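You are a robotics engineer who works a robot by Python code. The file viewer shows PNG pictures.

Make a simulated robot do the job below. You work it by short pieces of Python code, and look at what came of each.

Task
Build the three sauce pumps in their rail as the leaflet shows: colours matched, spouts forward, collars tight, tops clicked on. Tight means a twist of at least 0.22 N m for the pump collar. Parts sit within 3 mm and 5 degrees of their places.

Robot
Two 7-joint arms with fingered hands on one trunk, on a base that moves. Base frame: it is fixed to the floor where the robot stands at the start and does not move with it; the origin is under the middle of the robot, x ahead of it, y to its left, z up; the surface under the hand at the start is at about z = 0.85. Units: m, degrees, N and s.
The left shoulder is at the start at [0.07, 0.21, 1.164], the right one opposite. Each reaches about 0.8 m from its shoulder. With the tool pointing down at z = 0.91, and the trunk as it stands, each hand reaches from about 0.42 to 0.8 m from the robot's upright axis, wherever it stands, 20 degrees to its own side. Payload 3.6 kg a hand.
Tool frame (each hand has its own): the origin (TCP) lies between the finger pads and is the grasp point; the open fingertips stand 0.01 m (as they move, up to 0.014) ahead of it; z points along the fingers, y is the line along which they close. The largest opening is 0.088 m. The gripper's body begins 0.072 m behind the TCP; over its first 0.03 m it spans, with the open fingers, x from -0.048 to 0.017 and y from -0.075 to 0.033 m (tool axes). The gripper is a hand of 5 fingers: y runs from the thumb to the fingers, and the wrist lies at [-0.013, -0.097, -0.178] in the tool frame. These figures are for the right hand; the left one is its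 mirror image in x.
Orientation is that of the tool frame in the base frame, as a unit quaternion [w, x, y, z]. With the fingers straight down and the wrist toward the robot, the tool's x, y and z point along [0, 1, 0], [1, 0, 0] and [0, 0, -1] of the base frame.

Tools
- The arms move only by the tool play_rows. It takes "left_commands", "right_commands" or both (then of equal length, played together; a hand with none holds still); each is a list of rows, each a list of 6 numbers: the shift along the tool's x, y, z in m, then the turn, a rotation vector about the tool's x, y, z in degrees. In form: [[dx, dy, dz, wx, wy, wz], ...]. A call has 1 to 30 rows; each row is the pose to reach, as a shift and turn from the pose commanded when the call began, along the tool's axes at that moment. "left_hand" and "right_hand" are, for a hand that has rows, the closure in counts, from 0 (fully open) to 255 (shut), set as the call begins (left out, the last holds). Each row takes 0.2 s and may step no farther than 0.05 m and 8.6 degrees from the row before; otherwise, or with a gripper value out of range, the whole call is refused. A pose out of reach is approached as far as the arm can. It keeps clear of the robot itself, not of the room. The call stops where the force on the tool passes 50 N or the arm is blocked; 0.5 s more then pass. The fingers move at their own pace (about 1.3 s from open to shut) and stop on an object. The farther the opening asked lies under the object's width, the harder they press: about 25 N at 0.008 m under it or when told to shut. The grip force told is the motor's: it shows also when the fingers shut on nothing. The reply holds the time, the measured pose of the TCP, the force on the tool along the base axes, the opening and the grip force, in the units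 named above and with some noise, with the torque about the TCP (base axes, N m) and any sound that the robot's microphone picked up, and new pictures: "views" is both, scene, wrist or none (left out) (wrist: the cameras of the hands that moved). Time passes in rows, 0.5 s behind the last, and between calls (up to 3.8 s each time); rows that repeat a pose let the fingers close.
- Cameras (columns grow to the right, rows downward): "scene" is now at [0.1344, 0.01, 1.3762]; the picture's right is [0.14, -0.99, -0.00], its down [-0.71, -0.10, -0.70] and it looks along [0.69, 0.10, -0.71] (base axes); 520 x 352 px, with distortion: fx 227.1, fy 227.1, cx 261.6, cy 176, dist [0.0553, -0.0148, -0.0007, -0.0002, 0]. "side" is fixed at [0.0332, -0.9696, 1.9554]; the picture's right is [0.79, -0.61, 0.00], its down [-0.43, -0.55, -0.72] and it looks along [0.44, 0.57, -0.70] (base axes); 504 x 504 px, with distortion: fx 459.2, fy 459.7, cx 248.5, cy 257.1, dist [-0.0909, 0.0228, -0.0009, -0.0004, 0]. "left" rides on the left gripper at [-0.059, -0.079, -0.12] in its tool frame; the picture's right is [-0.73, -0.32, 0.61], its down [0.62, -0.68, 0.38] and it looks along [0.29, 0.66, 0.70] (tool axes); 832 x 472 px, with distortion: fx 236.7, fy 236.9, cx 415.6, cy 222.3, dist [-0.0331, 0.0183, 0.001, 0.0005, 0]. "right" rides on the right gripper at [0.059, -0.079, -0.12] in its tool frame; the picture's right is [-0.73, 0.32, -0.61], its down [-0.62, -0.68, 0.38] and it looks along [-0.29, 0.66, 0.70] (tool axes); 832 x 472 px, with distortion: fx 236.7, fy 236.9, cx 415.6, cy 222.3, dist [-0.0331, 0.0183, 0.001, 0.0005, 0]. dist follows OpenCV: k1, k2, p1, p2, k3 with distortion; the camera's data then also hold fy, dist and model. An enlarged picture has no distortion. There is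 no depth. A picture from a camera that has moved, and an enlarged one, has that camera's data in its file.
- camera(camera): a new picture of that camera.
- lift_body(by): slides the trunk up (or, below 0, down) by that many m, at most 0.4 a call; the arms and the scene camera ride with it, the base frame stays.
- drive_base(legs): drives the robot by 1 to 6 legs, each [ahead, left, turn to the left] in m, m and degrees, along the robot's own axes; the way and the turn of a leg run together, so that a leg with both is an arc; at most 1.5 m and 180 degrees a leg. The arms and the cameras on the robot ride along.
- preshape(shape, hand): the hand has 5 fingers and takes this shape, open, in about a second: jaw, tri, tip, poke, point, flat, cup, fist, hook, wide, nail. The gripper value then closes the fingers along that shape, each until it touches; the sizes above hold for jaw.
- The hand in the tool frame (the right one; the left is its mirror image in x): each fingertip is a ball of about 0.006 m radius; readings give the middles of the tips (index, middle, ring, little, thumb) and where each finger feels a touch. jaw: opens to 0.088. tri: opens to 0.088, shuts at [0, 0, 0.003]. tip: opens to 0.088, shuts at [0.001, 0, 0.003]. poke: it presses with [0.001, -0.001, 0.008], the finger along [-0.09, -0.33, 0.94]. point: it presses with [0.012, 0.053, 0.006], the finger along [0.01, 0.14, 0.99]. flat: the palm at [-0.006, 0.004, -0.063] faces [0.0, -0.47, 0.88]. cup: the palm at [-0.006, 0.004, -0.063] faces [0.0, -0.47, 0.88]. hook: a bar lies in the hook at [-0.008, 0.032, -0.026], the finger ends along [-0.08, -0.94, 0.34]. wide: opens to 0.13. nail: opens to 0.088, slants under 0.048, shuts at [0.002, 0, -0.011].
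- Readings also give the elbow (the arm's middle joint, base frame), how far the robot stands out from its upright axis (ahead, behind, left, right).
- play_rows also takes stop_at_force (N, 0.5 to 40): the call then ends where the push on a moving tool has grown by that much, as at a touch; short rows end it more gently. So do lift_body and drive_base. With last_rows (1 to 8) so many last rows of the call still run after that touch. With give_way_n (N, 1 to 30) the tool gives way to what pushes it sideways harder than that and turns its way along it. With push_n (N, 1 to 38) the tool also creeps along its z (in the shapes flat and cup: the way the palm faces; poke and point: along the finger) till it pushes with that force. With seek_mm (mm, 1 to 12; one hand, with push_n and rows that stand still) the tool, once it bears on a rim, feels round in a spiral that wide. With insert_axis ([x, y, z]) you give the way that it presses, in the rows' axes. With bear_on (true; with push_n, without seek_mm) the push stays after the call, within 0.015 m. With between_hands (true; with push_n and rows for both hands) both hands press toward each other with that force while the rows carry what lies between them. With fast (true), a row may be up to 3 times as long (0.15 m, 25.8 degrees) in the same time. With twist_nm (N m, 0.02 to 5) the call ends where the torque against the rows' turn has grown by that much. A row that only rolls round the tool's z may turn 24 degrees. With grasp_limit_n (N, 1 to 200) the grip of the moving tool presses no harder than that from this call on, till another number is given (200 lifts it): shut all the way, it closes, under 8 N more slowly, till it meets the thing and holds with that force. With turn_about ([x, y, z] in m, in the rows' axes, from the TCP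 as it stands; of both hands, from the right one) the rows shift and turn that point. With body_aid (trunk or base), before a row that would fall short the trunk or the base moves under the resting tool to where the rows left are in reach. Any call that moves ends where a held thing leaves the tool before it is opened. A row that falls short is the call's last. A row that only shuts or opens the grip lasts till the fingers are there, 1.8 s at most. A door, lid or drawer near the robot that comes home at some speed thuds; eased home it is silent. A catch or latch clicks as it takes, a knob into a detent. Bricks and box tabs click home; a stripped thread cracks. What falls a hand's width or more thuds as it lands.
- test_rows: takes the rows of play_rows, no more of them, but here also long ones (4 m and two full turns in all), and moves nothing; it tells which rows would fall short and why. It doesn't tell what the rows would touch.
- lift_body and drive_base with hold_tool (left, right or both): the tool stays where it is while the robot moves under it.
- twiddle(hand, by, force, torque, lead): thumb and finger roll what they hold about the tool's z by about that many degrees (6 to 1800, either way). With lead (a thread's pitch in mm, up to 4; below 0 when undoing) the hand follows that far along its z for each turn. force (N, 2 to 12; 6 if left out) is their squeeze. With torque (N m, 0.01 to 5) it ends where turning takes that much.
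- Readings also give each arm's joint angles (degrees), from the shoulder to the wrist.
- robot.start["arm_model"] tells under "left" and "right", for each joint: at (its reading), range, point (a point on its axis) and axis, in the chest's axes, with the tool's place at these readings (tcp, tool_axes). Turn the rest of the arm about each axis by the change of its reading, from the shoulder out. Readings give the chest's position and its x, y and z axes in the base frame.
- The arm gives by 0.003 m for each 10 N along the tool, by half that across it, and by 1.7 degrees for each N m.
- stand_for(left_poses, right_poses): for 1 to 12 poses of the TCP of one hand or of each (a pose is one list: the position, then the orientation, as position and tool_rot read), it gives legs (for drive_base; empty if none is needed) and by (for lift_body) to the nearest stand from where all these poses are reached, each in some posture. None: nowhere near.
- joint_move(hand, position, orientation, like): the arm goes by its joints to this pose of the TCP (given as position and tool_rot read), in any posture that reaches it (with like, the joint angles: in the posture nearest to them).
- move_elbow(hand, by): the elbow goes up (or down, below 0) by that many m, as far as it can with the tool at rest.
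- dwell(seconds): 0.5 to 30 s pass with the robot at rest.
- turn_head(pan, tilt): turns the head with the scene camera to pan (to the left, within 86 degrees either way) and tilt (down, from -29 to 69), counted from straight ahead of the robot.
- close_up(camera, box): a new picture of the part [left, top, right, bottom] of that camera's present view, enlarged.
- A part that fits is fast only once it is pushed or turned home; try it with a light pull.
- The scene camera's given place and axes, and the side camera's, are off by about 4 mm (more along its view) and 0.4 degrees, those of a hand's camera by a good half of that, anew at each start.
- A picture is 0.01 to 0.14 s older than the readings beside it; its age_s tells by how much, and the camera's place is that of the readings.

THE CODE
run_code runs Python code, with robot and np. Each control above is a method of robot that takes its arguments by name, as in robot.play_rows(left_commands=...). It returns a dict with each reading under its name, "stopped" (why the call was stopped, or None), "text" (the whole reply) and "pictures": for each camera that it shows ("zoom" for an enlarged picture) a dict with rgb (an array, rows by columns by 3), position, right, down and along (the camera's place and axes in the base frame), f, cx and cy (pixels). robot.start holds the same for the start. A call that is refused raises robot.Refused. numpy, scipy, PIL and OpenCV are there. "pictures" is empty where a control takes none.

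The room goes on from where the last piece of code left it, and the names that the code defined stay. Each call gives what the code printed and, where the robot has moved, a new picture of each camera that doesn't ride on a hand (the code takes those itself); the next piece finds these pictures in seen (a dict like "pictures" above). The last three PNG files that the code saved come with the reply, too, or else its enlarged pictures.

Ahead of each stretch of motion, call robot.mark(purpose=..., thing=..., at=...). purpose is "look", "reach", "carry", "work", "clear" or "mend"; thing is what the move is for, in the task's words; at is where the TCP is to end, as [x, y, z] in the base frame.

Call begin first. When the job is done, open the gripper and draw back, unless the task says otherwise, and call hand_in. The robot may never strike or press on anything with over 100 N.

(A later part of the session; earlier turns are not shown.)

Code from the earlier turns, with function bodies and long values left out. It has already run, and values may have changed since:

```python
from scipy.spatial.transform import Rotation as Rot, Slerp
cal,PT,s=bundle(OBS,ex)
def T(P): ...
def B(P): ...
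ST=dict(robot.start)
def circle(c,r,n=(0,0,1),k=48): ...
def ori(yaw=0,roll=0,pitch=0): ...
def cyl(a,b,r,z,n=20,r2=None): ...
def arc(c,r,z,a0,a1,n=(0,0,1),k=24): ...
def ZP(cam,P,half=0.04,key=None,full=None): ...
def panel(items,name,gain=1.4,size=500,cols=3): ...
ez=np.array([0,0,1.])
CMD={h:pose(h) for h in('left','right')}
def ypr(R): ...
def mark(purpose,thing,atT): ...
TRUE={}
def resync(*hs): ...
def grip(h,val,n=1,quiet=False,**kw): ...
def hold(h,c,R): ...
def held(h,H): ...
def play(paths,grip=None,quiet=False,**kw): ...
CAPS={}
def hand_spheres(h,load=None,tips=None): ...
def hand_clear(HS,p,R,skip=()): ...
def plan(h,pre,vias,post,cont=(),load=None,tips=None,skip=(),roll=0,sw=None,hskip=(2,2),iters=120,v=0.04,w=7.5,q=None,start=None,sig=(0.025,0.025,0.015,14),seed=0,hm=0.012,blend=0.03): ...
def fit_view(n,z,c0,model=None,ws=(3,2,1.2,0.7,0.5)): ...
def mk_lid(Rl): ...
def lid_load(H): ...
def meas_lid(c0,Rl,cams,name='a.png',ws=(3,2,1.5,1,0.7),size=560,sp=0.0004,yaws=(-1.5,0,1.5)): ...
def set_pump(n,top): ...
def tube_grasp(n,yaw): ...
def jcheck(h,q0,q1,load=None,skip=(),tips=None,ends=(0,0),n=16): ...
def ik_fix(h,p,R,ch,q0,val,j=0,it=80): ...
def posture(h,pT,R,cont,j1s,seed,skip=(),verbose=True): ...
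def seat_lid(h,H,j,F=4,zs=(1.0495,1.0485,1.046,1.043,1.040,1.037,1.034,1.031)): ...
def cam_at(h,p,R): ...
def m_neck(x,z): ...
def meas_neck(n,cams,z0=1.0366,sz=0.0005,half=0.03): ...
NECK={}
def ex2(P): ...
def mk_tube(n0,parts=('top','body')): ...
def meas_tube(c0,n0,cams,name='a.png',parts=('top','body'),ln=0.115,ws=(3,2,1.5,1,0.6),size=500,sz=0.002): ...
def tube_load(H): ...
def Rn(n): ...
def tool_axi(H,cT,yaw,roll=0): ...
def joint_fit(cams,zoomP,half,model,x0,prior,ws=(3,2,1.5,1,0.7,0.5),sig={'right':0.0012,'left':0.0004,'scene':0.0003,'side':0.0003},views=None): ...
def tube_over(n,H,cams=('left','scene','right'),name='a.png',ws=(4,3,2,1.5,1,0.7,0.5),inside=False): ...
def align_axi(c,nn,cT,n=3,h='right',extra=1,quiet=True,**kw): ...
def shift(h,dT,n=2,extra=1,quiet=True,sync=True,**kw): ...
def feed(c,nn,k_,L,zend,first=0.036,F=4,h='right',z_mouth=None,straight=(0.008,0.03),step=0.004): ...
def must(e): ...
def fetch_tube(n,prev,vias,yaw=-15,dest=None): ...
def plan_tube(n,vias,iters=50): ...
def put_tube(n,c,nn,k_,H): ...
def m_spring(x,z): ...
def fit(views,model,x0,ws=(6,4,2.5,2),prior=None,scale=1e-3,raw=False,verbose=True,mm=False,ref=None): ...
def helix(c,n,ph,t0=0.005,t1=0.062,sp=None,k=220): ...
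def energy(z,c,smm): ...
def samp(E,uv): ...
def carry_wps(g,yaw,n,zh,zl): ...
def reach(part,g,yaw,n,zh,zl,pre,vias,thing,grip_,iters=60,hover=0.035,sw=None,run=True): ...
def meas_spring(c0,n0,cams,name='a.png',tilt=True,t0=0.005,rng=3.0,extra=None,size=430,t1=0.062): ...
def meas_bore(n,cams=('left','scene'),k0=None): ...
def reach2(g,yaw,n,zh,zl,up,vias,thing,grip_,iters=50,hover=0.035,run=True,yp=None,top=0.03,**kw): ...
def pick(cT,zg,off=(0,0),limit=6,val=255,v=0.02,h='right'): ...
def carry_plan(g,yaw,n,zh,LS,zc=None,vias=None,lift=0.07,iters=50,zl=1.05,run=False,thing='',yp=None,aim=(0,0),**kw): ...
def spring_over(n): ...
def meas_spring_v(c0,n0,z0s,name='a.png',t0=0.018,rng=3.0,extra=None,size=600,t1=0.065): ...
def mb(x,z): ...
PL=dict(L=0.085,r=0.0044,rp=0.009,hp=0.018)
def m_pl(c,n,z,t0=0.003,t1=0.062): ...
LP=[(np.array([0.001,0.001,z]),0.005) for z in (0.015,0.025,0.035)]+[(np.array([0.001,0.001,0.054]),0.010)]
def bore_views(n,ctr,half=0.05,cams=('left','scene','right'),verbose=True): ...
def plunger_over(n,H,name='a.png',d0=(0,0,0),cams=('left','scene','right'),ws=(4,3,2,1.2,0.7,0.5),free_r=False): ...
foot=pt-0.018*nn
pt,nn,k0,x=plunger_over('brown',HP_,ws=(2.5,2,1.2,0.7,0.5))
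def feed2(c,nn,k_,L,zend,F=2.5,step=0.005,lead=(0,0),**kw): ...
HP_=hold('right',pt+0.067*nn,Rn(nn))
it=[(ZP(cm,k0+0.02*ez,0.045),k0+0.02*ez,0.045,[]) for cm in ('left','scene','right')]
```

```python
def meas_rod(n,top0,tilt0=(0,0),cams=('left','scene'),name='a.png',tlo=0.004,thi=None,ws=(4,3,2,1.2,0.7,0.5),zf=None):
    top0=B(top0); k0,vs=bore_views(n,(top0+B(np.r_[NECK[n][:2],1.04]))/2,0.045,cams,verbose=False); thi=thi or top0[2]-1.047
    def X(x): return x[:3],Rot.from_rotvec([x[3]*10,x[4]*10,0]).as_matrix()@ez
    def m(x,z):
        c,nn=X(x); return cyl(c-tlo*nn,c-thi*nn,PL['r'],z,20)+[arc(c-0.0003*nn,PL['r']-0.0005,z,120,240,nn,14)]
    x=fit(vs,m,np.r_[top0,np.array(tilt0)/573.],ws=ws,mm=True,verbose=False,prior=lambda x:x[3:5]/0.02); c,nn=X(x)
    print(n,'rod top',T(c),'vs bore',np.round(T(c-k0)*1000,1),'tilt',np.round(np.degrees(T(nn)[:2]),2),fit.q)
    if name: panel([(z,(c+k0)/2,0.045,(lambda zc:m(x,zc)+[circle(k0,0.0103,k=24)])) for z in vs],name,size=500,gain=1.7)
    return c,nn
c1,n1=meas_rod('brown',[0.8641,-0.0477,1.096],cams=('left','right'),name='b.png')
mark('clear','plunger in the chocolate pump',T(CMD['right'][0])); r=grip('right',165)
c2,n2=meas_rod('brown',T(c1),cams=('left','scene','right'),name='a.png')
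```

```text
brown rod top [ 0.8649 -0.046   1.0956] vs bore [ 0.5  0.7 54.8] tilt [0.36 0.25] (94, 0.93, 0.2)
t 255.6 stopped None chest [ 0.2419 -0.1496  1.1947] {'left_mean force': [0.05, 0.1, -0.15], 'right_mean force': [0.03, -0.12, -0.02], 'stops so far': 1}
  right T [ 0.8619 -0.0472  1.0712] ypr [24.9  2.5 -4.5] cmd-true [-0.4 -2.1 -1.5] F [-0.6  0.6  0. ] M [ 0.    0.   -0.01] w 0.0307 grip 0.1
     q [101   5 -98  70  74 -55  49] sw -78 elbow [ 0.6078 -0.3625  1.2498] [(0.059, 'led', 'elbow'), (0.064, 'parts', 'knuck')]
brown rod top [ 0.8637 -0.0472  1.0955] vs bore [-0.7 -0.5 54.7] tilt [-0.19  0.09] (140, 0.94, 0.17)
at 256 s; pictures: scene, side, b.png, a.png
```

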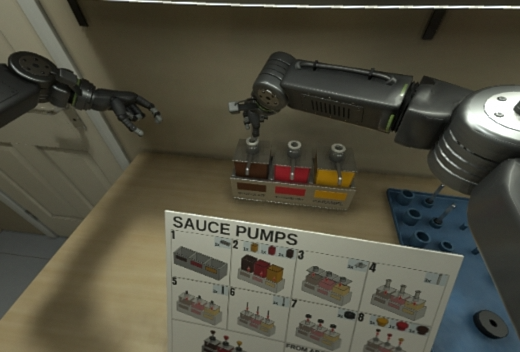

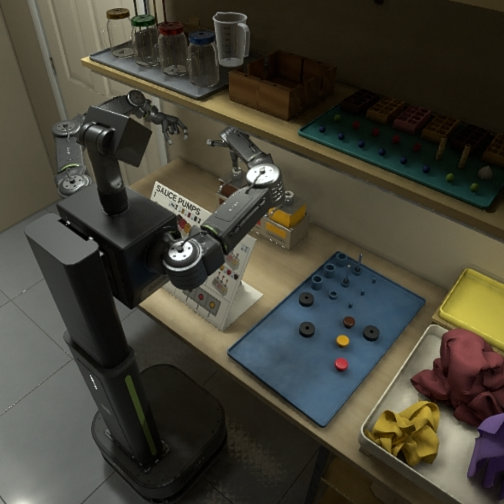

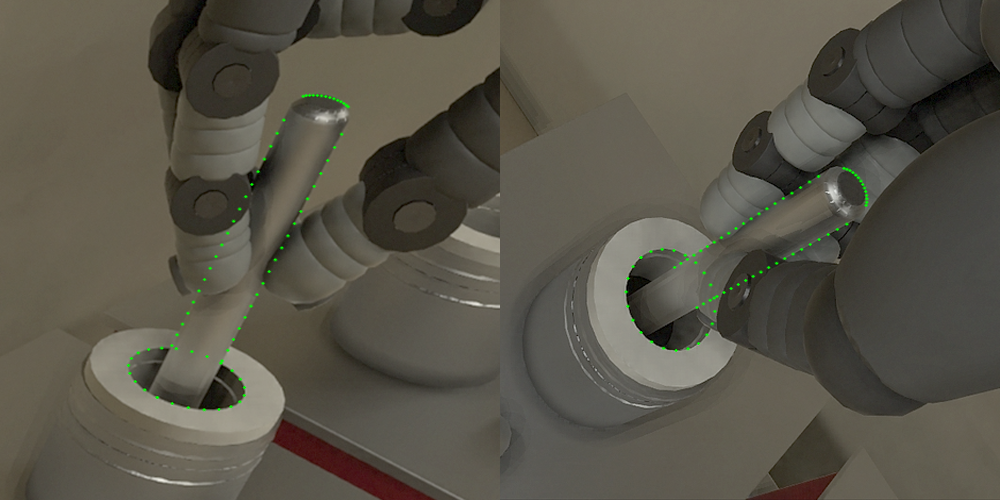

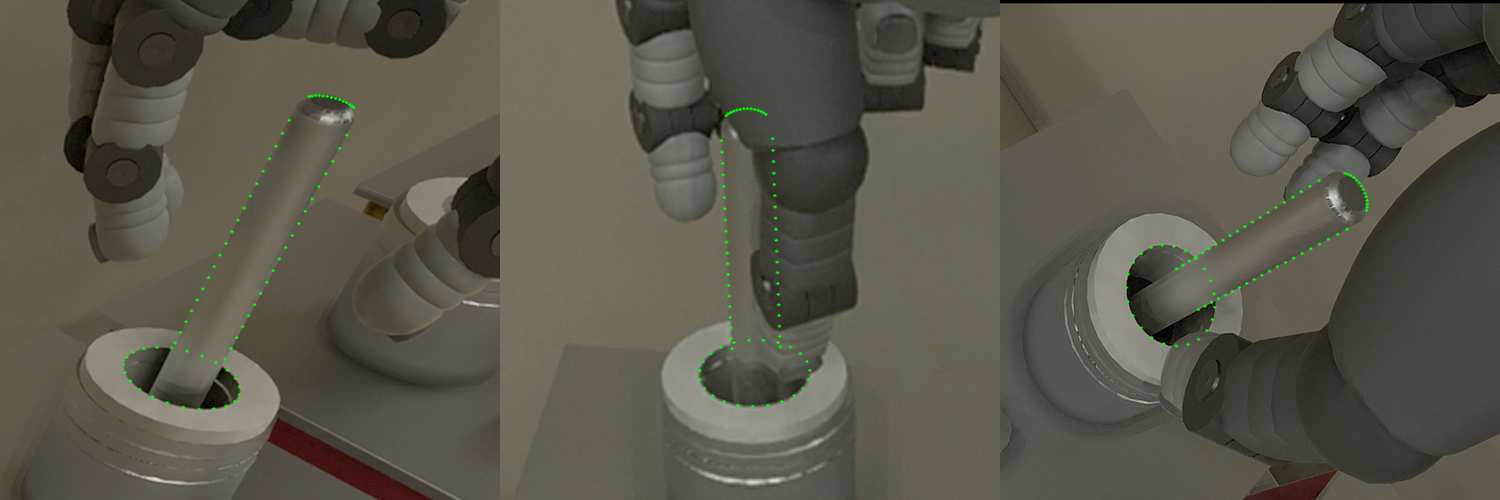

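```python
ROD={'brown':T(c2)}; CAPS['Rbrown']=(*ROD['brown'][:2],1.04,1.091,0.0047)
g=np.r_[T(PT['p2'])[:2]+[-0.001,0.0],0.920]
def reach3(g,yaw,n,zh,zl,pre,vias,thing,grip_,iters=0,hover=0.04,run=True,top=0.025,hskip=(1,0),cont=None,sig=(0.02,0.02,0.012,0.1),**kw):
    resync('right')
    PR,e=plan('right',pre,vias,[(g+[0,0,hover+top],ori(yaw)),(g+[0,0,hover],ori(yaw))],cont=carry_wps(g,yaw,n,zh,zl) if cont is None else cont,hskip=hskip,iters=iters,hm=0.012,blend=0.02,sig=sig,**kw)
    if run: must(e); mark('reach',thing,g); play({'right':PR},grip={'right':grip_})
    return PR,e
p,R=TRUE['right']; p=T(p)
PR,e=reach3(g,10,'red',1.112,1.07,[(p+[0.003,-0.008,0.022],R),(p+[0.008,-0.04,0.036],R)],[[0.835,-0.30,1.08,20],[0.805,-0.48,1.02,14]],'plunger',165,run=False,hskip=(0,0))
for p,R in PR: print(T(p),np.round(ypr(R),1),hand_clear(hand_spheres('right'),p,R))
```

```text
plan right rows 17 arm (0.027, 'parts', 'knuck', 0) hand (0.007, 'Rbrown') jm 17 J6 minJ2 6 err 0.0 dq 6 end sw 81 [  94   74 -105   92   84  -42   11] vias [[0.835, -0.3, 1.08, 20.0], [0.805, -0.48, 1.02, 14.0]]
[ 0.8644 -0.0554  1.0872] [24.9  2.5 -4.5] (0.006981647913333895, 'Rbrown')
[ 0.8684 -0.0855  1.1042] [24.8  2.4 -4.4] (0.020965450802967512, 'Rbrown')
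[ 0.8643 -0.1216  1.1028] [24.1  2.1 -3.8] (0.04949088338172252, 'Rbrown')
[ 0.8583 -0.1581  1.0981] [23.2  1.7 -3. ] (0.050750662672905573, 'Pred')
[ 0.8523 -0.1947  1.0934] [22.4  1.3 -2.2] (0.047570185520694995, 'Pred')
[ 0.8463 -0.2312  1.0888] [21.5  0.8 -1.4] (0.05192486853862622, 'Pyellow')
[ 0.8403 -0.2677  1.0841] [20.7  0.4 -0.7] (0.03429229828296903, 'Pyellow')
[ 0.8343 -0.3039  1.0781] [19.8  0.  -0.1] (0.031788004509445085, 'Pyellow')
[ 0.8285 -0.339   1.067 ] [18.7  0.   0. ] (0.04397682908585327, 'Pyellow')
[ 0.8227 -0.3739  1.0554] [17.5  0.   0. ] (0.05210846969588143, 'jars')
[ 0.8169 -0.4088  1.0437] [16.4  0.   0. ] (0.07378467389939908, 'jars')
[ 0.811  -0.4437  1.0321] [15.2  0.   0. ] (0.10396623741659852, 'jars')
[ 0.8053 -0.4785  1.0201] [14.  0.  0.] (0.09677654653180348, 'p2')
[ 0.8    -0.5126  1.0059] [12.4  0.   0. ] (0.06547007160925344, 'p2')
[ 0.7949 -0.5463  0.9911] [10.7  0.   0. ] (0.040832223997816074, 'p2')
[ 0.7927 -0.5602  0.9725] [10.  0.  0.] (0.02449475455232908, 'p2')
[ 0.7926 -0.561   0.96  ] [10.  0.  0.] (0.015198498309176182, 'p2')
at 256 s; pictures: none, as the robot has not moved
```

```python
must(e); mark('reach','plunger for the strawberry pump',g); play({'right':PR})
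def meas_pl_tray(nm,cams=('right','scene')):
    c0=PT[nm].copy()
    def m(x,z):
        c=x[:3]; return cyl(c-0.004*ez,c-0.06*ez,PL['r'],z,24)+[arc(c-0.0003*ez,PL['r']-0.0005,z,120,240,k=14),arc(c-0.067*ez,PL['r'],z,-70,70,k=8)]
    x,vs,mf,d=joint_fit(list(cams),c0-0.035*ez,0.05,m,c0,lambda x:[(x[2]-0.942)/0.0005],ws=(3,2,1.2,0.7,0.5),sig={'right':0.0001,'scene':0.002,'side':0.002})
    print(nm,T(x),'tool',np.round(TRUE['right'][1].T@(x-TRUE['right'][0])*1000,1),fit.q,np.round(T(d)*1000,1).tolist())
    panel([(v,c0-0.04*ez,0.055,mf) for v in vs],'a.png',size=500,gain=1.6); return x
c=meas_pl_tray('p2')
```

```text
t 260.2 stopped None chest [ 0.2421 -0.1511  1.1941] {'stops so far': 1}
  right T [ 0.7912 -0.5613  0.9586] ypr [10.1 -0.1  0. ] cmd-true [1.5 0.3 1.4] F [-0.1  1.   0. ] M [0.01 0.01 0.  ] w 0.0308 grip 0.1
     q [  92   74 -102   93   83  -43   11] sw -82 elbow [ 0.4129 -0.652   1.191 ] [(0.047, 'parts', 'knuck'), (0.13, 'table', 'knuck')]
p2 [ 0.7929 -0.5607  0.9423] tool [ 0.3  1.8 16.3] (136, 0.96, 0.19) [[0.0, -0.0, 0.0], [-1.4, 1.6, -2.2]]
at 260 s; pictures: scene, side, a.png
```

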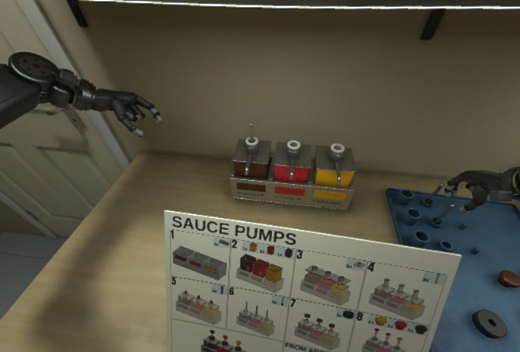

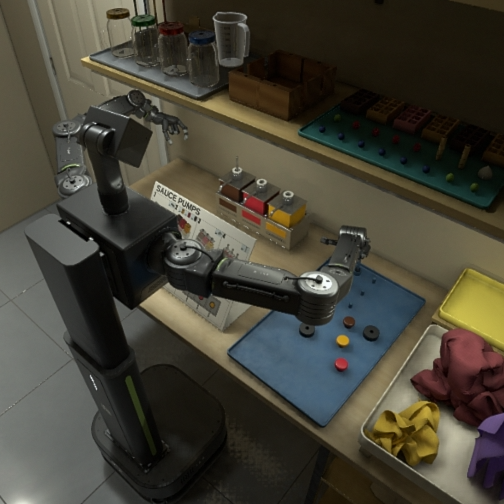

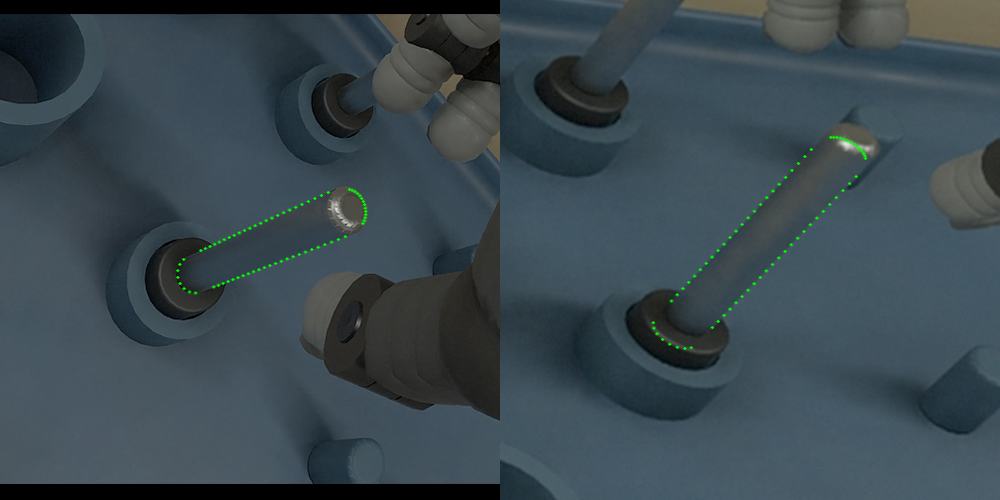

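```python
r=pick(T(c),0.920,off=(0.0002,0),limit=5); CAPS.pop('p2')
print(ST['right_fingertips'])
def meas_pl_hand(H0,name='a.png',cams=('right',)):
    c0,Rh=held('right',H0); n0=Rh[:,2]
    def X(x): return x[:3],Rot.from_rotvec([x[3]*10,x[4]*10,0]).as_matrix()@n0
    def m(x,z):
        c,nn=X(x); pt=c-0.067*nn
        return cyl(c-0.04*nn,c-0.064*nn,PL['r'],z,12)+cyl(c-0.003*nn,c-0.01*nn,PL['r'],z,6)+[arc(c-0.0003*nn,PL['r']-0.0005,z,120,240,nn,14),arc(pt,PL['r'],z,-70,70,nn,8),arc(pt-0.0004*nn,PL['rp']-0.0003,z,95,135,nn,6),arc(pt-0.0004*nn,PL['rp']-0.0003,z,225,265,nn,6)]
    vs=[ZP(cm,c0-0.04*n0,0.055) for cm in cams]
    x=fit(vs,m,np.r_[c0,0,0],ws=(3,2,1.2,0.7,0.5),mm=True,verbose=False,prior=lambda x:np.r_[(x[2]-c0[2])/0.0005,x[3:5]/0.004]); c,nn=X(x); H=hold('right',c,Rn(nn))
    print('top in tool',np.round(H[0]*1000,1),'tilt',np.round(np.degrees(T(nn)[:2]),2),fit.q)
    if name: panel([(v,c0-0.04*ez,0.055,(lambda zc:m(x,zc))) for v in vs],name,size=600,gain=1.6)
    return H
HP_=meas_pl_hand(hold('right',c,np.eye(3)))
```

```text
t 263.6 stopped None chest [ 0.24   -0.1502  1.195 ] {'left_mean force': [-0.1, -0.12, 0.03], 'right_mean force': [0.05, 0.01, 0.26], 'right_touch': [[0.0041, 0.0045, 0.0042], [-0.0049, 0.0042, 0.0038], None, None, [0.0005, -0.0016, 0.003]], 'stops so far': 1}
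  right T [ 0.7939 -0.5608  0.9197] ypr [10.1 -0.2 -0. ] cmd-true [-1.  -0.   0.3] F [ 0.5  0.5 -0.3] M [-0.02  0.04  0.03] w 0.0 grip 4.1
     q [  90   72 -107   90   82  -36   12] sw -77 elbow [ 0.4227 -0.6467  1.1856] [(0.011, 'parts', 'knuck'), (0.094, 'table', 'knuck')]
[[0.0082, 0.0062, 0.0044], [-0.0071, 0.0064, 0.0047], [-0.0205, -0.0059, -0.0508], [-0.0305, -0.0068, -0.0557], [0.0, -0.0054, 0.0032]]
top in tool [  2.    0.2 -22.6] tilt [0.07 1.98] (65, 0.97, 0.17)
at 264 s; pictures: scene, side, a.png
```

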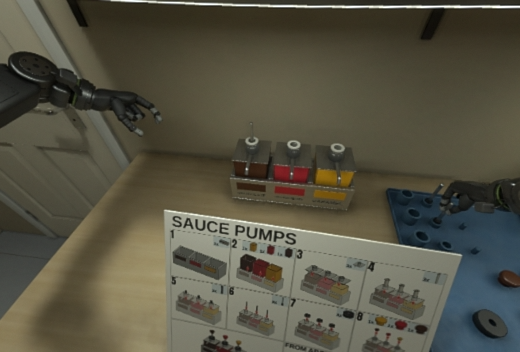

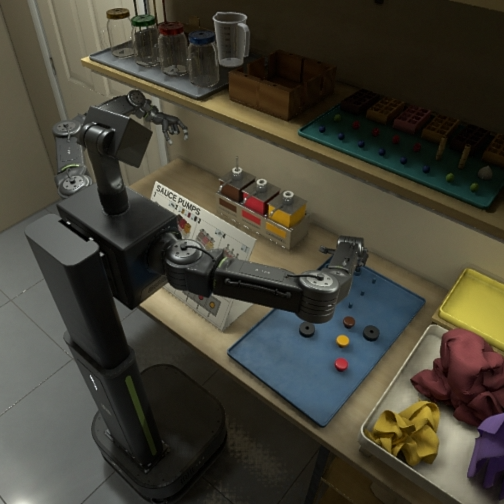

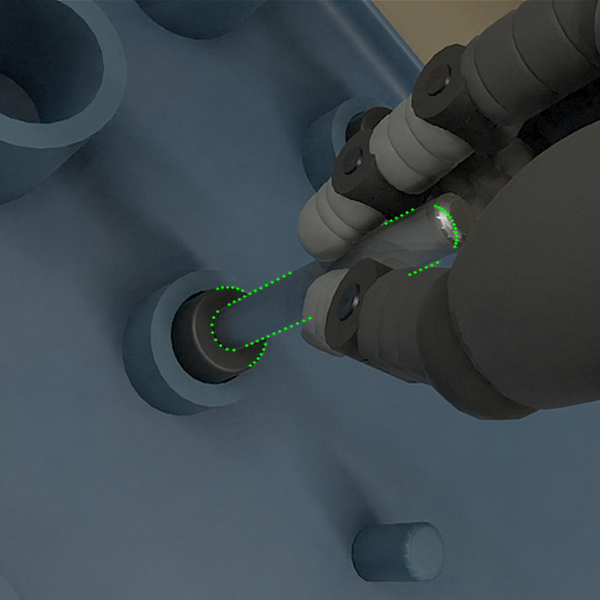

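```python
p,R=TRUE['right']; g=T(p)
HP_=(np.array([0.0,0.002,-0.0226]),R.T@np.eye(3))
PR,e=carry_plan(g,10.1,'red',1.113,LP,aim=(-0.002,0.001),run=True,thing='plunger into the strawberry pump',zc=1.115,zl=1.07,vias=[[0.805,-0.48,1.055,16],[0.825,-0.30,1.11,22]],iters=0)
pt,nn,k0,x=plunger_over('red',HP_,d0=(-0.001,-0.002,0))
```

```text
plan right rows 15 arm (0.028, 'led', 'link4', 12) hand (0.017, 'Pyellow') jm 20 J6 minJ2 20 err 0.0 dq 6 end sw 80 [106  20 -97  77  84 -61  36] vias [[0.805, -0.48, 1.055, 16.0], [0.825, -0.3, 1.11, 22.0]]
t 267.9 stopped None chest [ 0.242  -0.1492  1.1952] {'right_touch': [[0.0052, 0.0046, 0.0039], [-0.0041, 0.0046, 0.0042], None, None, [0.001, 0.0, 0.0026]], 'stops so far': 1}
  right T [ 0.8609 -0.1583  1.1153] ypr [24.6  0.  -0. ] cmd-true [ 0.2 -0.2 -2.3] F [-0.2  0.1 -0.8] M [0.02 0.01 0.01] w 0.0 grip 3.6
     q [106  20 -97  78  84 -61  38] sw -80 elbow [ 0.5913 -0.4432  1.2789] [(0.024, 'led', 'link4'), (0.033, 'shelf', 'wrist')]
  bore left [0.7 0.3 1.1] (53, 1.0, 0.04)
  bore scene [-0.3  0.2 -0.5] (54, 1.0, 0.02)
  bore right [-1.4  1.  -0.2] (50, 1.0, 0.07)
piston top [ 0.8629 -0.1552  1.0709] axis [ 4.79 -2.57] foot-bore [-1.13  4.7  12.12] dims [ 8.81  4.47 18.05] (253, 0.91, 0.2)
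at 268 s; pictures: scene, side, a.png
```

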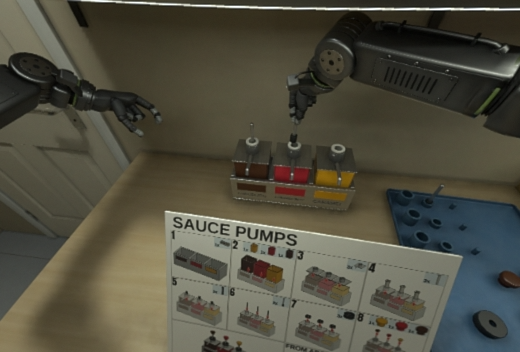

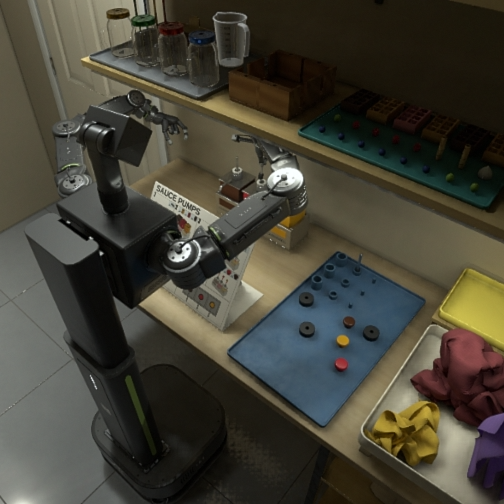

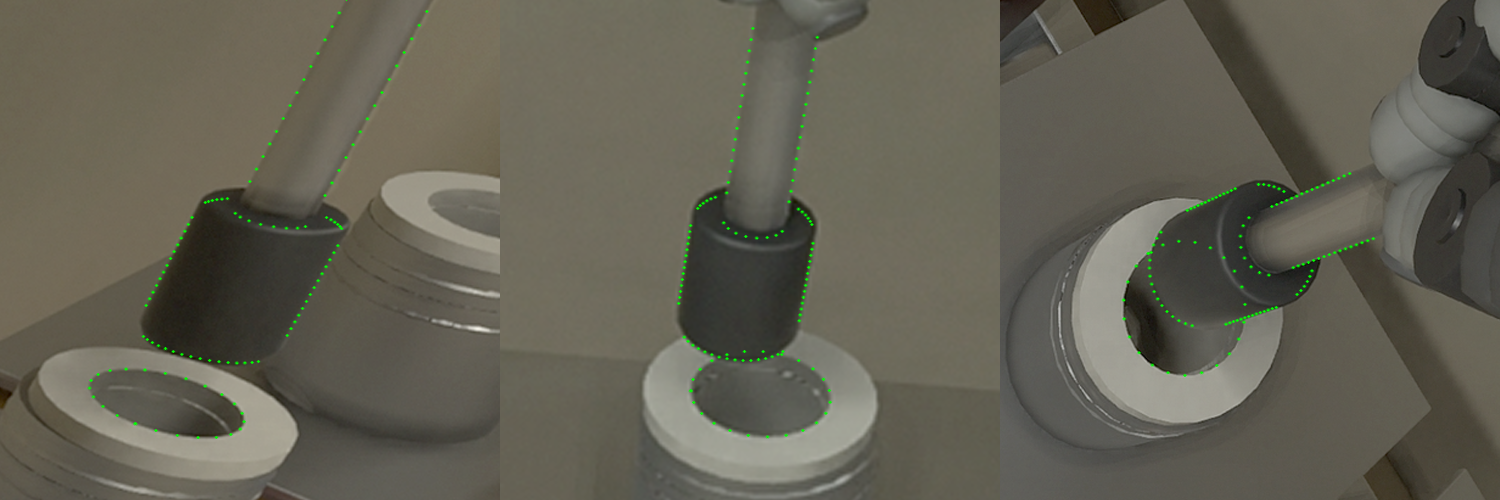

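```python
PL['hp']=0.0190
pt=pt+0.001*nn; foot=pt-0.019*nn
HP_=hold('right',pt+0.067*nn,Rn(nn))
r=align_axi(foot,nn,T(k0)+[0.0005,0,0.004],n=3,quiet=False)
pt,nn,k0,x=plunger_over('red',HP_,ws=(2.5,2,1.2,0.7,0.5))
```

```text
t 268.9 stopped None chest [ 0.2419 -0.1491  1.1952] {'right_touch': [[0.0056, 0.0038, 0.0033], [-0.0044, 0.0047, 0.0041], None, None, [0.0023, 0.0, 0.0024]], 'stops so far': 1}
  right T [ 0.8575 -0.1609  1.1083] ypr [24.7 -3.8 -3.2] cmd-true [-0.3  0.7 -1.3] F [ 0.1  0.7 -0.3] M [ 0.    0.01 -0.03] w 0.0 grip 3.5
     q [107  22 -99  84  77 -60  43] sw -78 elbow [ 0.5913 -0.4489  1.2784] [(0.027, 'led', 'link4'), (0.039, 'shelf', 'link4')]
  bore left [0.7 0.6 1. ] (53, 1.0, 0.01)
  bore scene [-0.2  0.2 -0.6] (54, 1.0, 0.01)
  bore right [-1.3  1.3  0.5] (54, 1.0, 0.09)
piston top [ 0.8627 -0.1599  1.0644] axis [1.18 0.08] foot-bore [-0.18 -0.92  4.47] dims [ 8.85  4.46 19.1 ] (272, 0.97, 0.2)
at 269 s; pictures: scene, side, a.png
```

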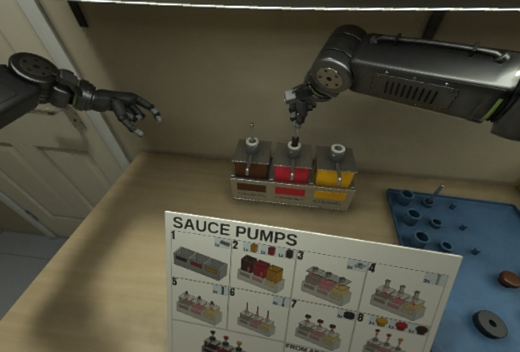

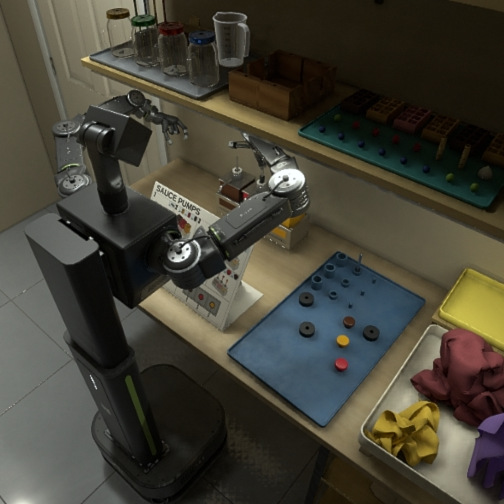

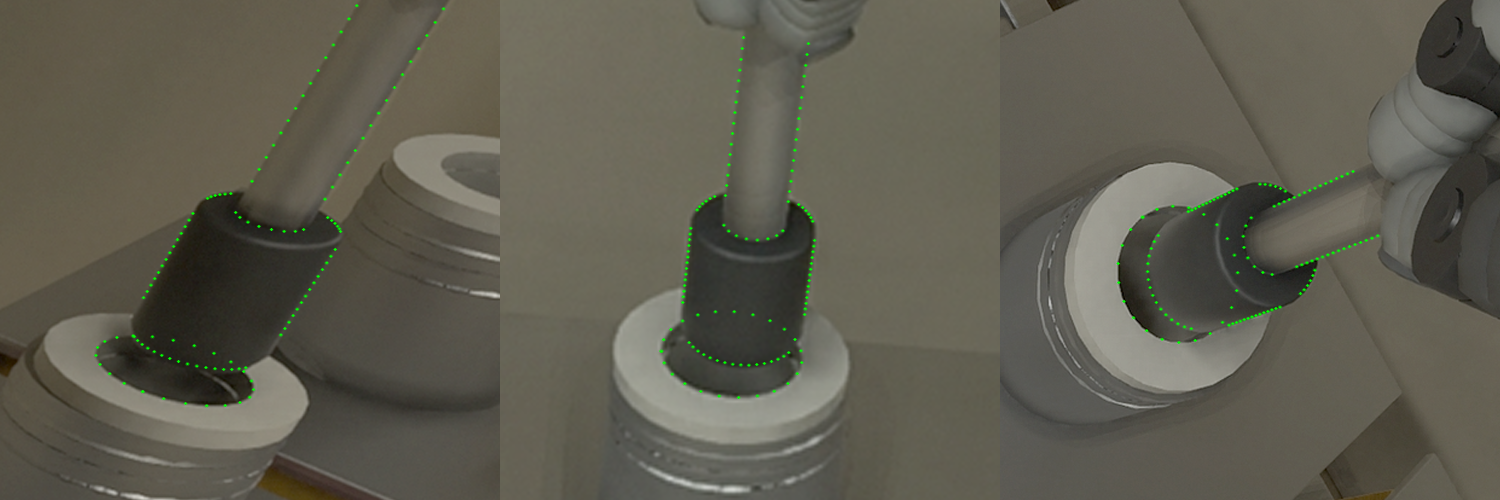

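```python
HP_=hold('right',pt+0.067*nn,Rn(nn))
zend=TRUE['right'][0][2]-(pt[2]+0.067-1.0965)
r=feed2(pt,nn,T(k0),0.019,zend,F=2.5)
c1,n1=meas_rod('red',T(held('right',HP_)[0]),cams=('left','right'),name='b.png')
if c1[2]<1.102:
    mark('clear','plunger in the strawberry pump',T(CMD['right'][0])); r=grip('right',165)
    c2,n2=meas_rod('red',np.r_[T(c1)[:2],1.0955],cams=('left','scene','right'),name='a.png')
```

```text
t 271.4 stopped None chest [ 0.242  -0.1491  1.1952] {'right_touch': [[0.0054, 0.0044, 0.0026], [-0.0031, 0.005, 0.0043], None, None, [0.0024, -0.0003, 0.0029]], 'stops so far': 1}
  right T [ 0.8577 -0.1614  1.0725] ypr [24.9 -3.9 -3.1] cmd-true [-1.3  1.4  0.9] F [ 0.6 -0.2 -0.9] M [-0.03 -0.03 -0.03] w 0.0 grip 3.8
     q [ 104   22 -100   86   72  -58   46] sw -78 elbow [ 0.5947 -0.4505  1.2607] [(0.051, 'led', 'link4'), (0.059, 'shelf', 'elbow')]
red rod top [ 0.8631 -0.1601  1.0924] vs bore [ 0.5 -1.1 51.6] tilt [ 1.11 -0.94] (78, 0.9, 0.3)
t 272.8 stopped None chest [ 0.2419 -0.1492  1.1952] {'left_mean force': [-0.38, -0.16, 0.0], 'right_mean force': [-0.05, -0.09, -0.27], 'stops so far': 1}
  right T [ 0.8582 -0.1616  1.0721] ypr [24.9 -3.9 -3.1] cmd-true [-1.8  1.6  1.3] F [0.2 0.1 0. ] M [0.01 0.02 0.01] w 0.0312 grip 0.0
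     q [ 104   22 -100   86   72  -58   46] sw -78 elbow [ 0.5947 -0.4502  1.2577] [(0.052, 'led', 'link4'), (0.059, 'shelf', 'elbow')]
red rod top [ 0.8628 -0.1586  1.0953] vs bore [ 0.2  0.5 54.5] tilt [-0.34  0.2 ] (153, 0.91, 0.15)
at 273 s; pictures: scene, side, b.png, a.png
```

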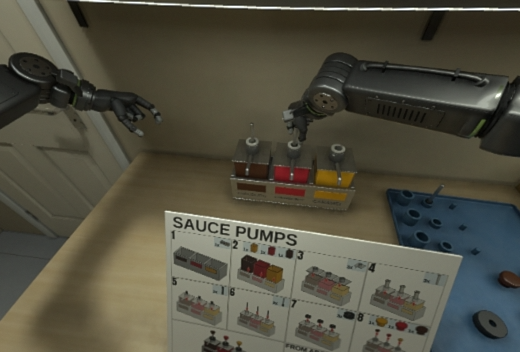

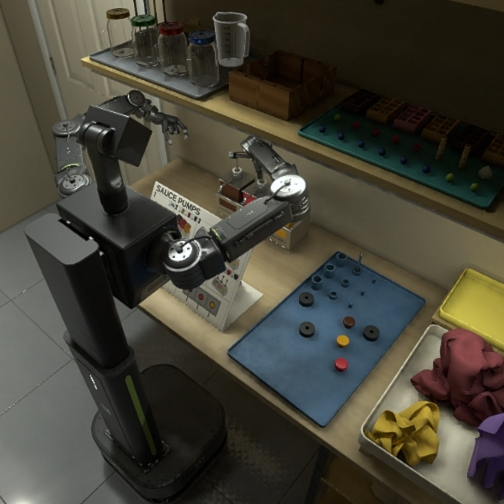

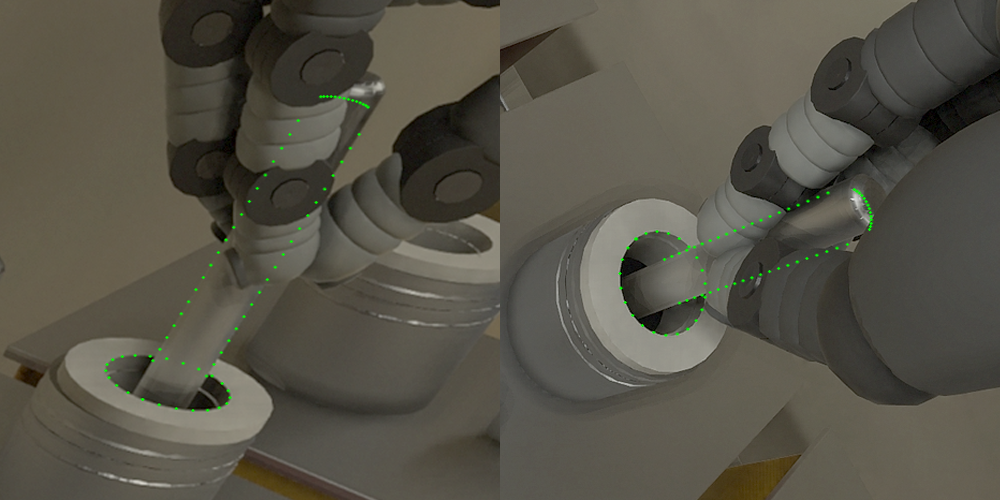

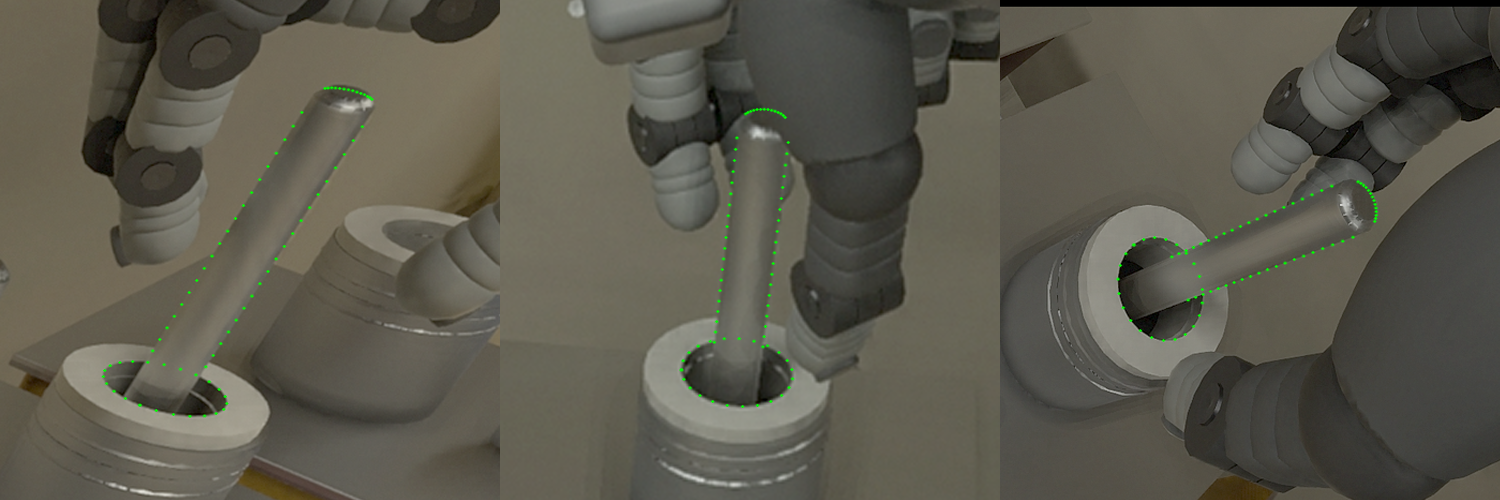

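```python
ROD['red']=T(c2); CAPS['Rred']=(*ROD['red'][:2],1.04,1.091,0.0047)
g=np.r_[T(PT['p3'])[:2]+[-0.001,0.0],0.920]
p,R=TRUE['right']; p=T(p)
PR,e=reach3(g,10,'yellow',1.112,1.07,[(p+[0.005,-0.008,0.020],R),(p+[0.012,-0.04,0.032],R)],[[0.865,-0.33,1.08,20],[0.865,-0.48,1.02,14]],'plunger for the caramel pump',165,run=True,hskip=(0,0))
c=meas_pl_tray('p3',cams=('right',))
```

```text
plan right rows 14 arm (0.026, 'parts', 'knuck', 0) hand (0.005, 'Rred') jm 19 J6 minJ2 23 err 0.0 dq 5 end sw 81 [  89   61 -100   71   94  -43   -1] vias [[0.865, -0.33, 1.08, 20.0], [0.865, -0.48, 1.02, 14.0]]
t 276.9 stopped None chest [ 0.2413 -0.15    1.1961] {'stops so far': 1}
  right T [ 0.8615 -0.5637  0.9611] ypr [ 9.9 -0.3 -0.4] cmd-true [ 1.1 -0.7 -1.1] F [-0.3 -0.1 -0.2] M [-0.01 -0.01  0.02] w 0.0311 grip 0.1
     q [  90   61 -101   73   92  -42    2] sw -81 elbow [ 0.4774 -0.619   1.1963] [(0.049, 'parts', 'knuck'), (0.122, 'wall', 'knuck')]
p3 [ 0.8634 -0.5645  0.9422] tool [-1.1  1.6 18.9] (66, 1.0, 0.22) [[0.0, 0.0, 0.0]]
at 277 s; pictures: scene, side, a.png
```

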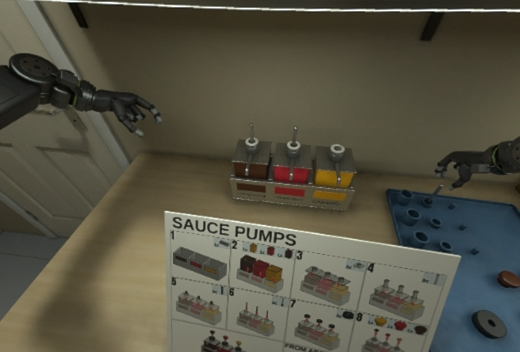

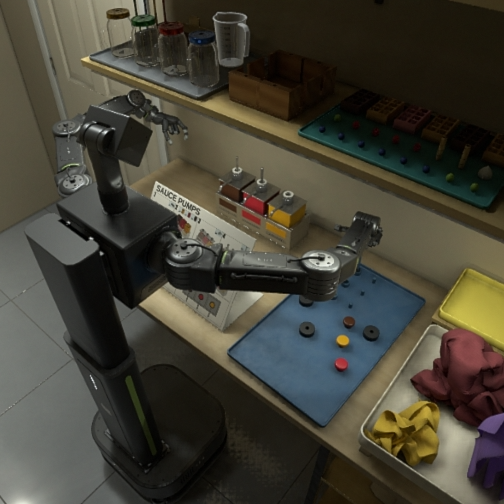

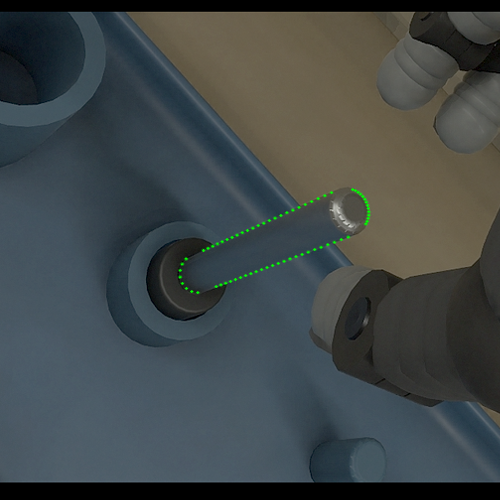

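```python
r=pick(T(c),0.920,off=(0.0002,0.0008),limit=5); CAPS.pop('p3')
print(ST['right_fingertips'])
panel([(ZP('right',c-0.04*ez,0.055),c-0.04*ez,0.055,[])],'a.png',size=500,gain=1.6)
```

```text
t 279.8 stopped None chest [ 0.2413 -0.15    1.1961] {'left_mean force': [-0.02, 0.15, -0.05], 'right_mean force': [-0.29, 0.0, 0.05], 'right_touch': [[0.0035, 0.0018, 0.0045], [-0.0043, 0.0033, 0.0024], None, None, [0.0003, -0.0046, 0.0012]], 'stops so far': 1}
  right T [ 0.8646 -0.5652  0.9184] ypr [10.1 -0.2 -0.3] cmd-true [-1.9  0.3  1.6] F [ 0.3  0.3 -0.5] M [-0.   -0.02 -0.01] w 0.0015 grip 3.5
     q [  84   60 -100   70   93  -37    0] sw -79 elbow [ 0.4849 -0.6122  1.174 ] [(0.01, 'parts', 'knuck'), (0.091, 'table', 'knuck')]
[[0.0077, 0.0046, 0.0037], [-0.0078, 0.0054, 0.0027], [-0.0215, -0.0057, -0.0473], [-0.0299, -0.0067, -0.0528], [-0.001, -0.0088, 0.0021]]
at 280 s; pictures: scene, side, a.png
```

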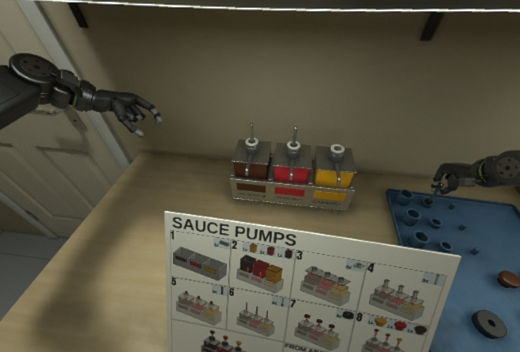

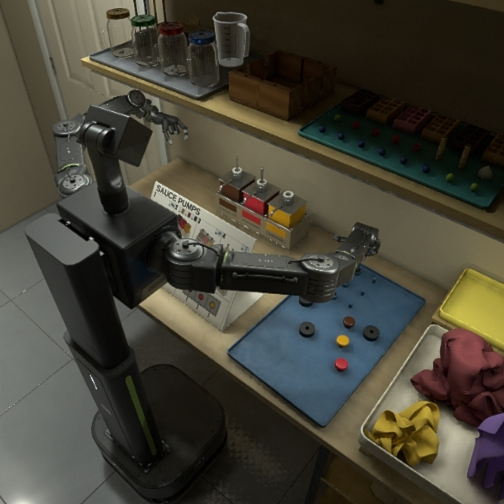

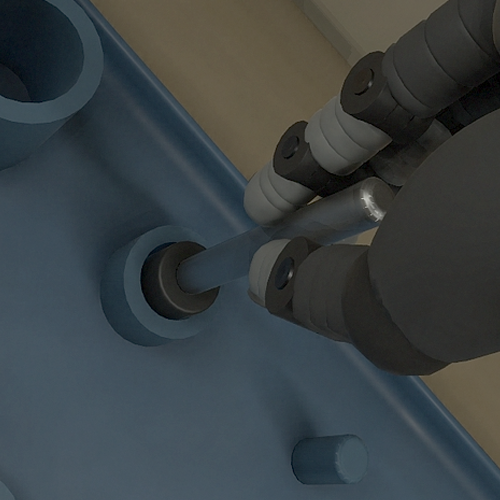

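```python
p,R=TRUE['right']; g=T(p)
HP_=(np.array([0.0,-0.0005,-0.0238]),R.T@np.eye(3))
PR,e=carry_plan(g,10.1,'yellow',1.112,LP,aim=(0.001,0.001),run=True,thing='plunger into the caramel pump',zc=1.114,zl=1.07,vias=[[0.858,-0.44,1.075,17]],iters=0)
pt,nn,k0,x=plunger_over('yellow',HP_,d0=(-0.001,-0.001,0),ws=(5,4,3,2,1.2,0.7,0.5))
```

```text
plan right rows 12 arm (0.036, 'led', 'link4', 11) hand (0.024, 'Pyellow') jm 21 J6 minJ2 36 err 0.0 dq 5 end sw 84 [105  36 -96  84  87 -60  26] vias [[0.858, -0.44, 1.075, 17.0]]
t 283.5 stopped None chest [ 0.2412 -0.1491  1.1931] {'right_touch': [[0.004, 0.0014, 0.0045], [-0.0035, 0.0022, 0.0044], None, None, [0.0003, -0.0044, 0.0024]], 'stops so far': 1}
  right T [ 0.8619 -0.2707  1.1126] ypr [24.8 -0.1 -0. ] cmd-true [ 0.9 -0.  -0.6] F [ 0.1 -0.2 -0.6] M [-0.05 -0.01  0.02] w 0.0 grip 3.5
     q [107  36 -98  85  87 -60  27] sw -83 elbow [ 0.5593 -0.5189  1.267 ] [(0.032, 'led', 'link4'), (0.036, 'shelf', 'wrist')]
  bore left [ 2.3  0.3 -1. ] (53, 1.0, 0.02)
  bore scene [ 1.   0.5 -0.2] (54, 0.98, 0.02)
  bore right [-0.2  0.1  0. ] (54, 1.0, 0.07)
piston top [ 0.8618 -0.2709  1.0691] axis [ 0.14 -0.1 ] foot-bore [0.44 0.3  9.18] dims [ 8.85  4.48 19.08] (270, 0.99, 0.22)
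at 283 s; pictures: scene, side, a.png
```

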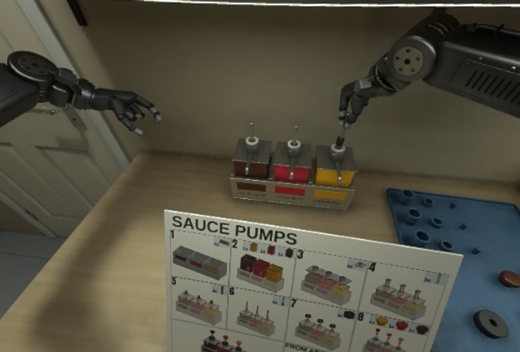

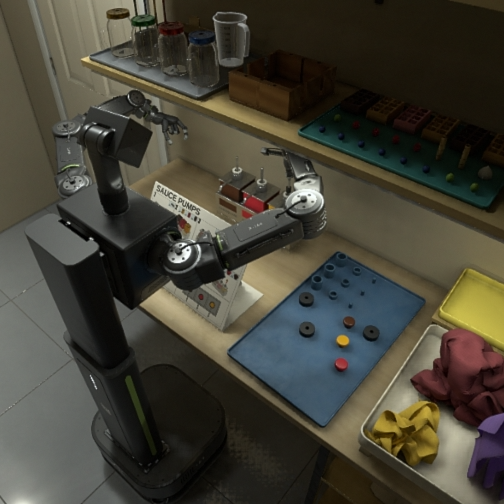

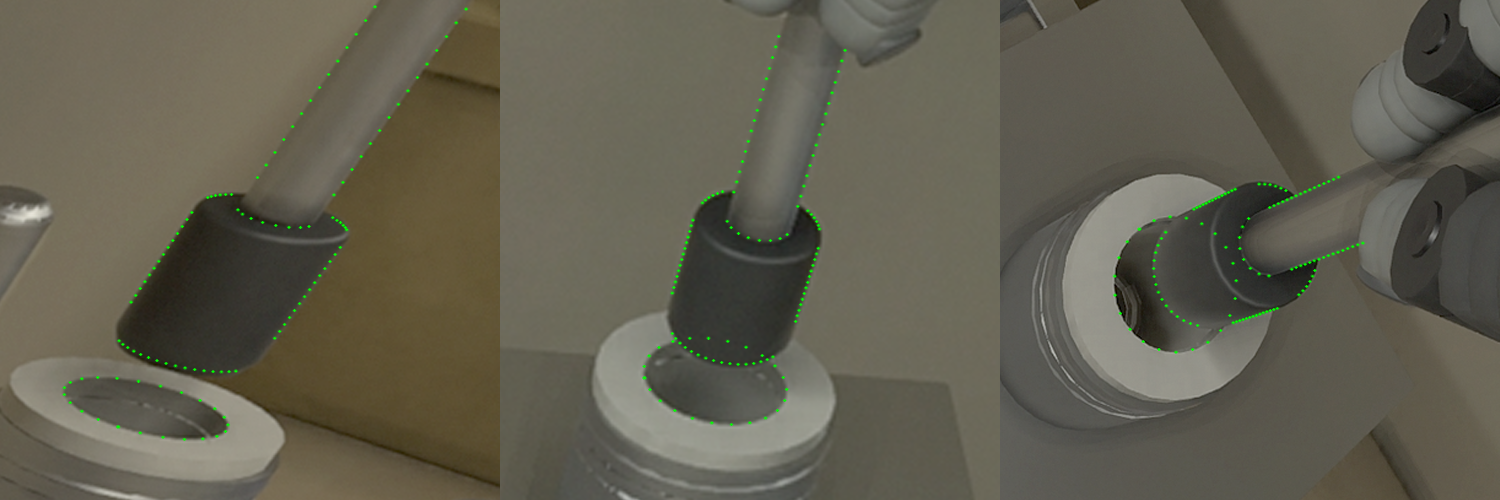

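```python
HP_=hold('right',pt+0.067*nn,Rn(nn))
zend=TRUE['right'][0][2]-(pt[2]+0.067-1.0965)
r=feed2(pt,nn,T(k0),0.019,zend,F=2.5,lead=(0.0004,0))
top=T(held('right',HP_)[0]); print(top)
if top[2]<1.102:
    mark('clear','plunger in the caramel pump',T(CMD['right'][0])); r=grip('right',165)
    c2,n2=meas_rod('yellow',np.r_[top[:2],1.0955],cams=('left','scene','right'),name='a.png')
else:
    pt,nn,k0,x=plunger_over('yellow',HP_)
```

```text
t 286.0 stopped None chest [ 0.2413 -0.149   1.1932] {'right_touch': [[0.0046, 0.0011, 0.0033], [-0.0023, 0.0029, 0.0042], None, None, [-0.0001, -0.0033, 0.003]], 'stops so far': 1}
  right T [ 0.8614 -0.2693  1.0728] ypr [24.9 -0.1 -0. ] cmd-true [ 0.3 -1.6  0.3] F [ 0.4  0.1 -0.5] M [ 0.04  0.   -0.02] w 0.0 grip 3.3
     q [ 104   37 -100   87   84  -55   30] sw -81 elbow [ 0.5619 -0.5218  1.2504] [(0.055, 'led', 'link4'), (0.066, 'parts', 'knuck')]
[ 0.8614 -0.2696  1.0962]
t 287.5 stopped None chest [ 0.2412 -0.149   1.1932] {'left_mean force': [0.09, -0.08, 0.13], 'right_mean force': [-0.2, -0.04, -0.12], 'stops so far': 1}
  right T [ 0.8614 -0.2693  1.0729] ypr [24.9 -0.1 -0. ] cmd-true [ 0.3 -1.6  0.1] F [ 0.6 -0.4  0.1] M [0.02 0.01 0.01] w 0.0305 grip 0.1
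     q [ 104   37 -100   87   84  -55   30] sw -81 elbow [ 0.5619 -0.5218  1.2504] [(0.055, 'led', 'link4'), (0.066, 'parts', 'knuck')]
yellow rod top [ 0.8604 -0.2707  1.0951] vs bore [-0.9  0.5 54.3] tilt [-0.04  0.23] (161, 0.98, 0.15)
at 288 s; pictures: scene, side, a.png
```

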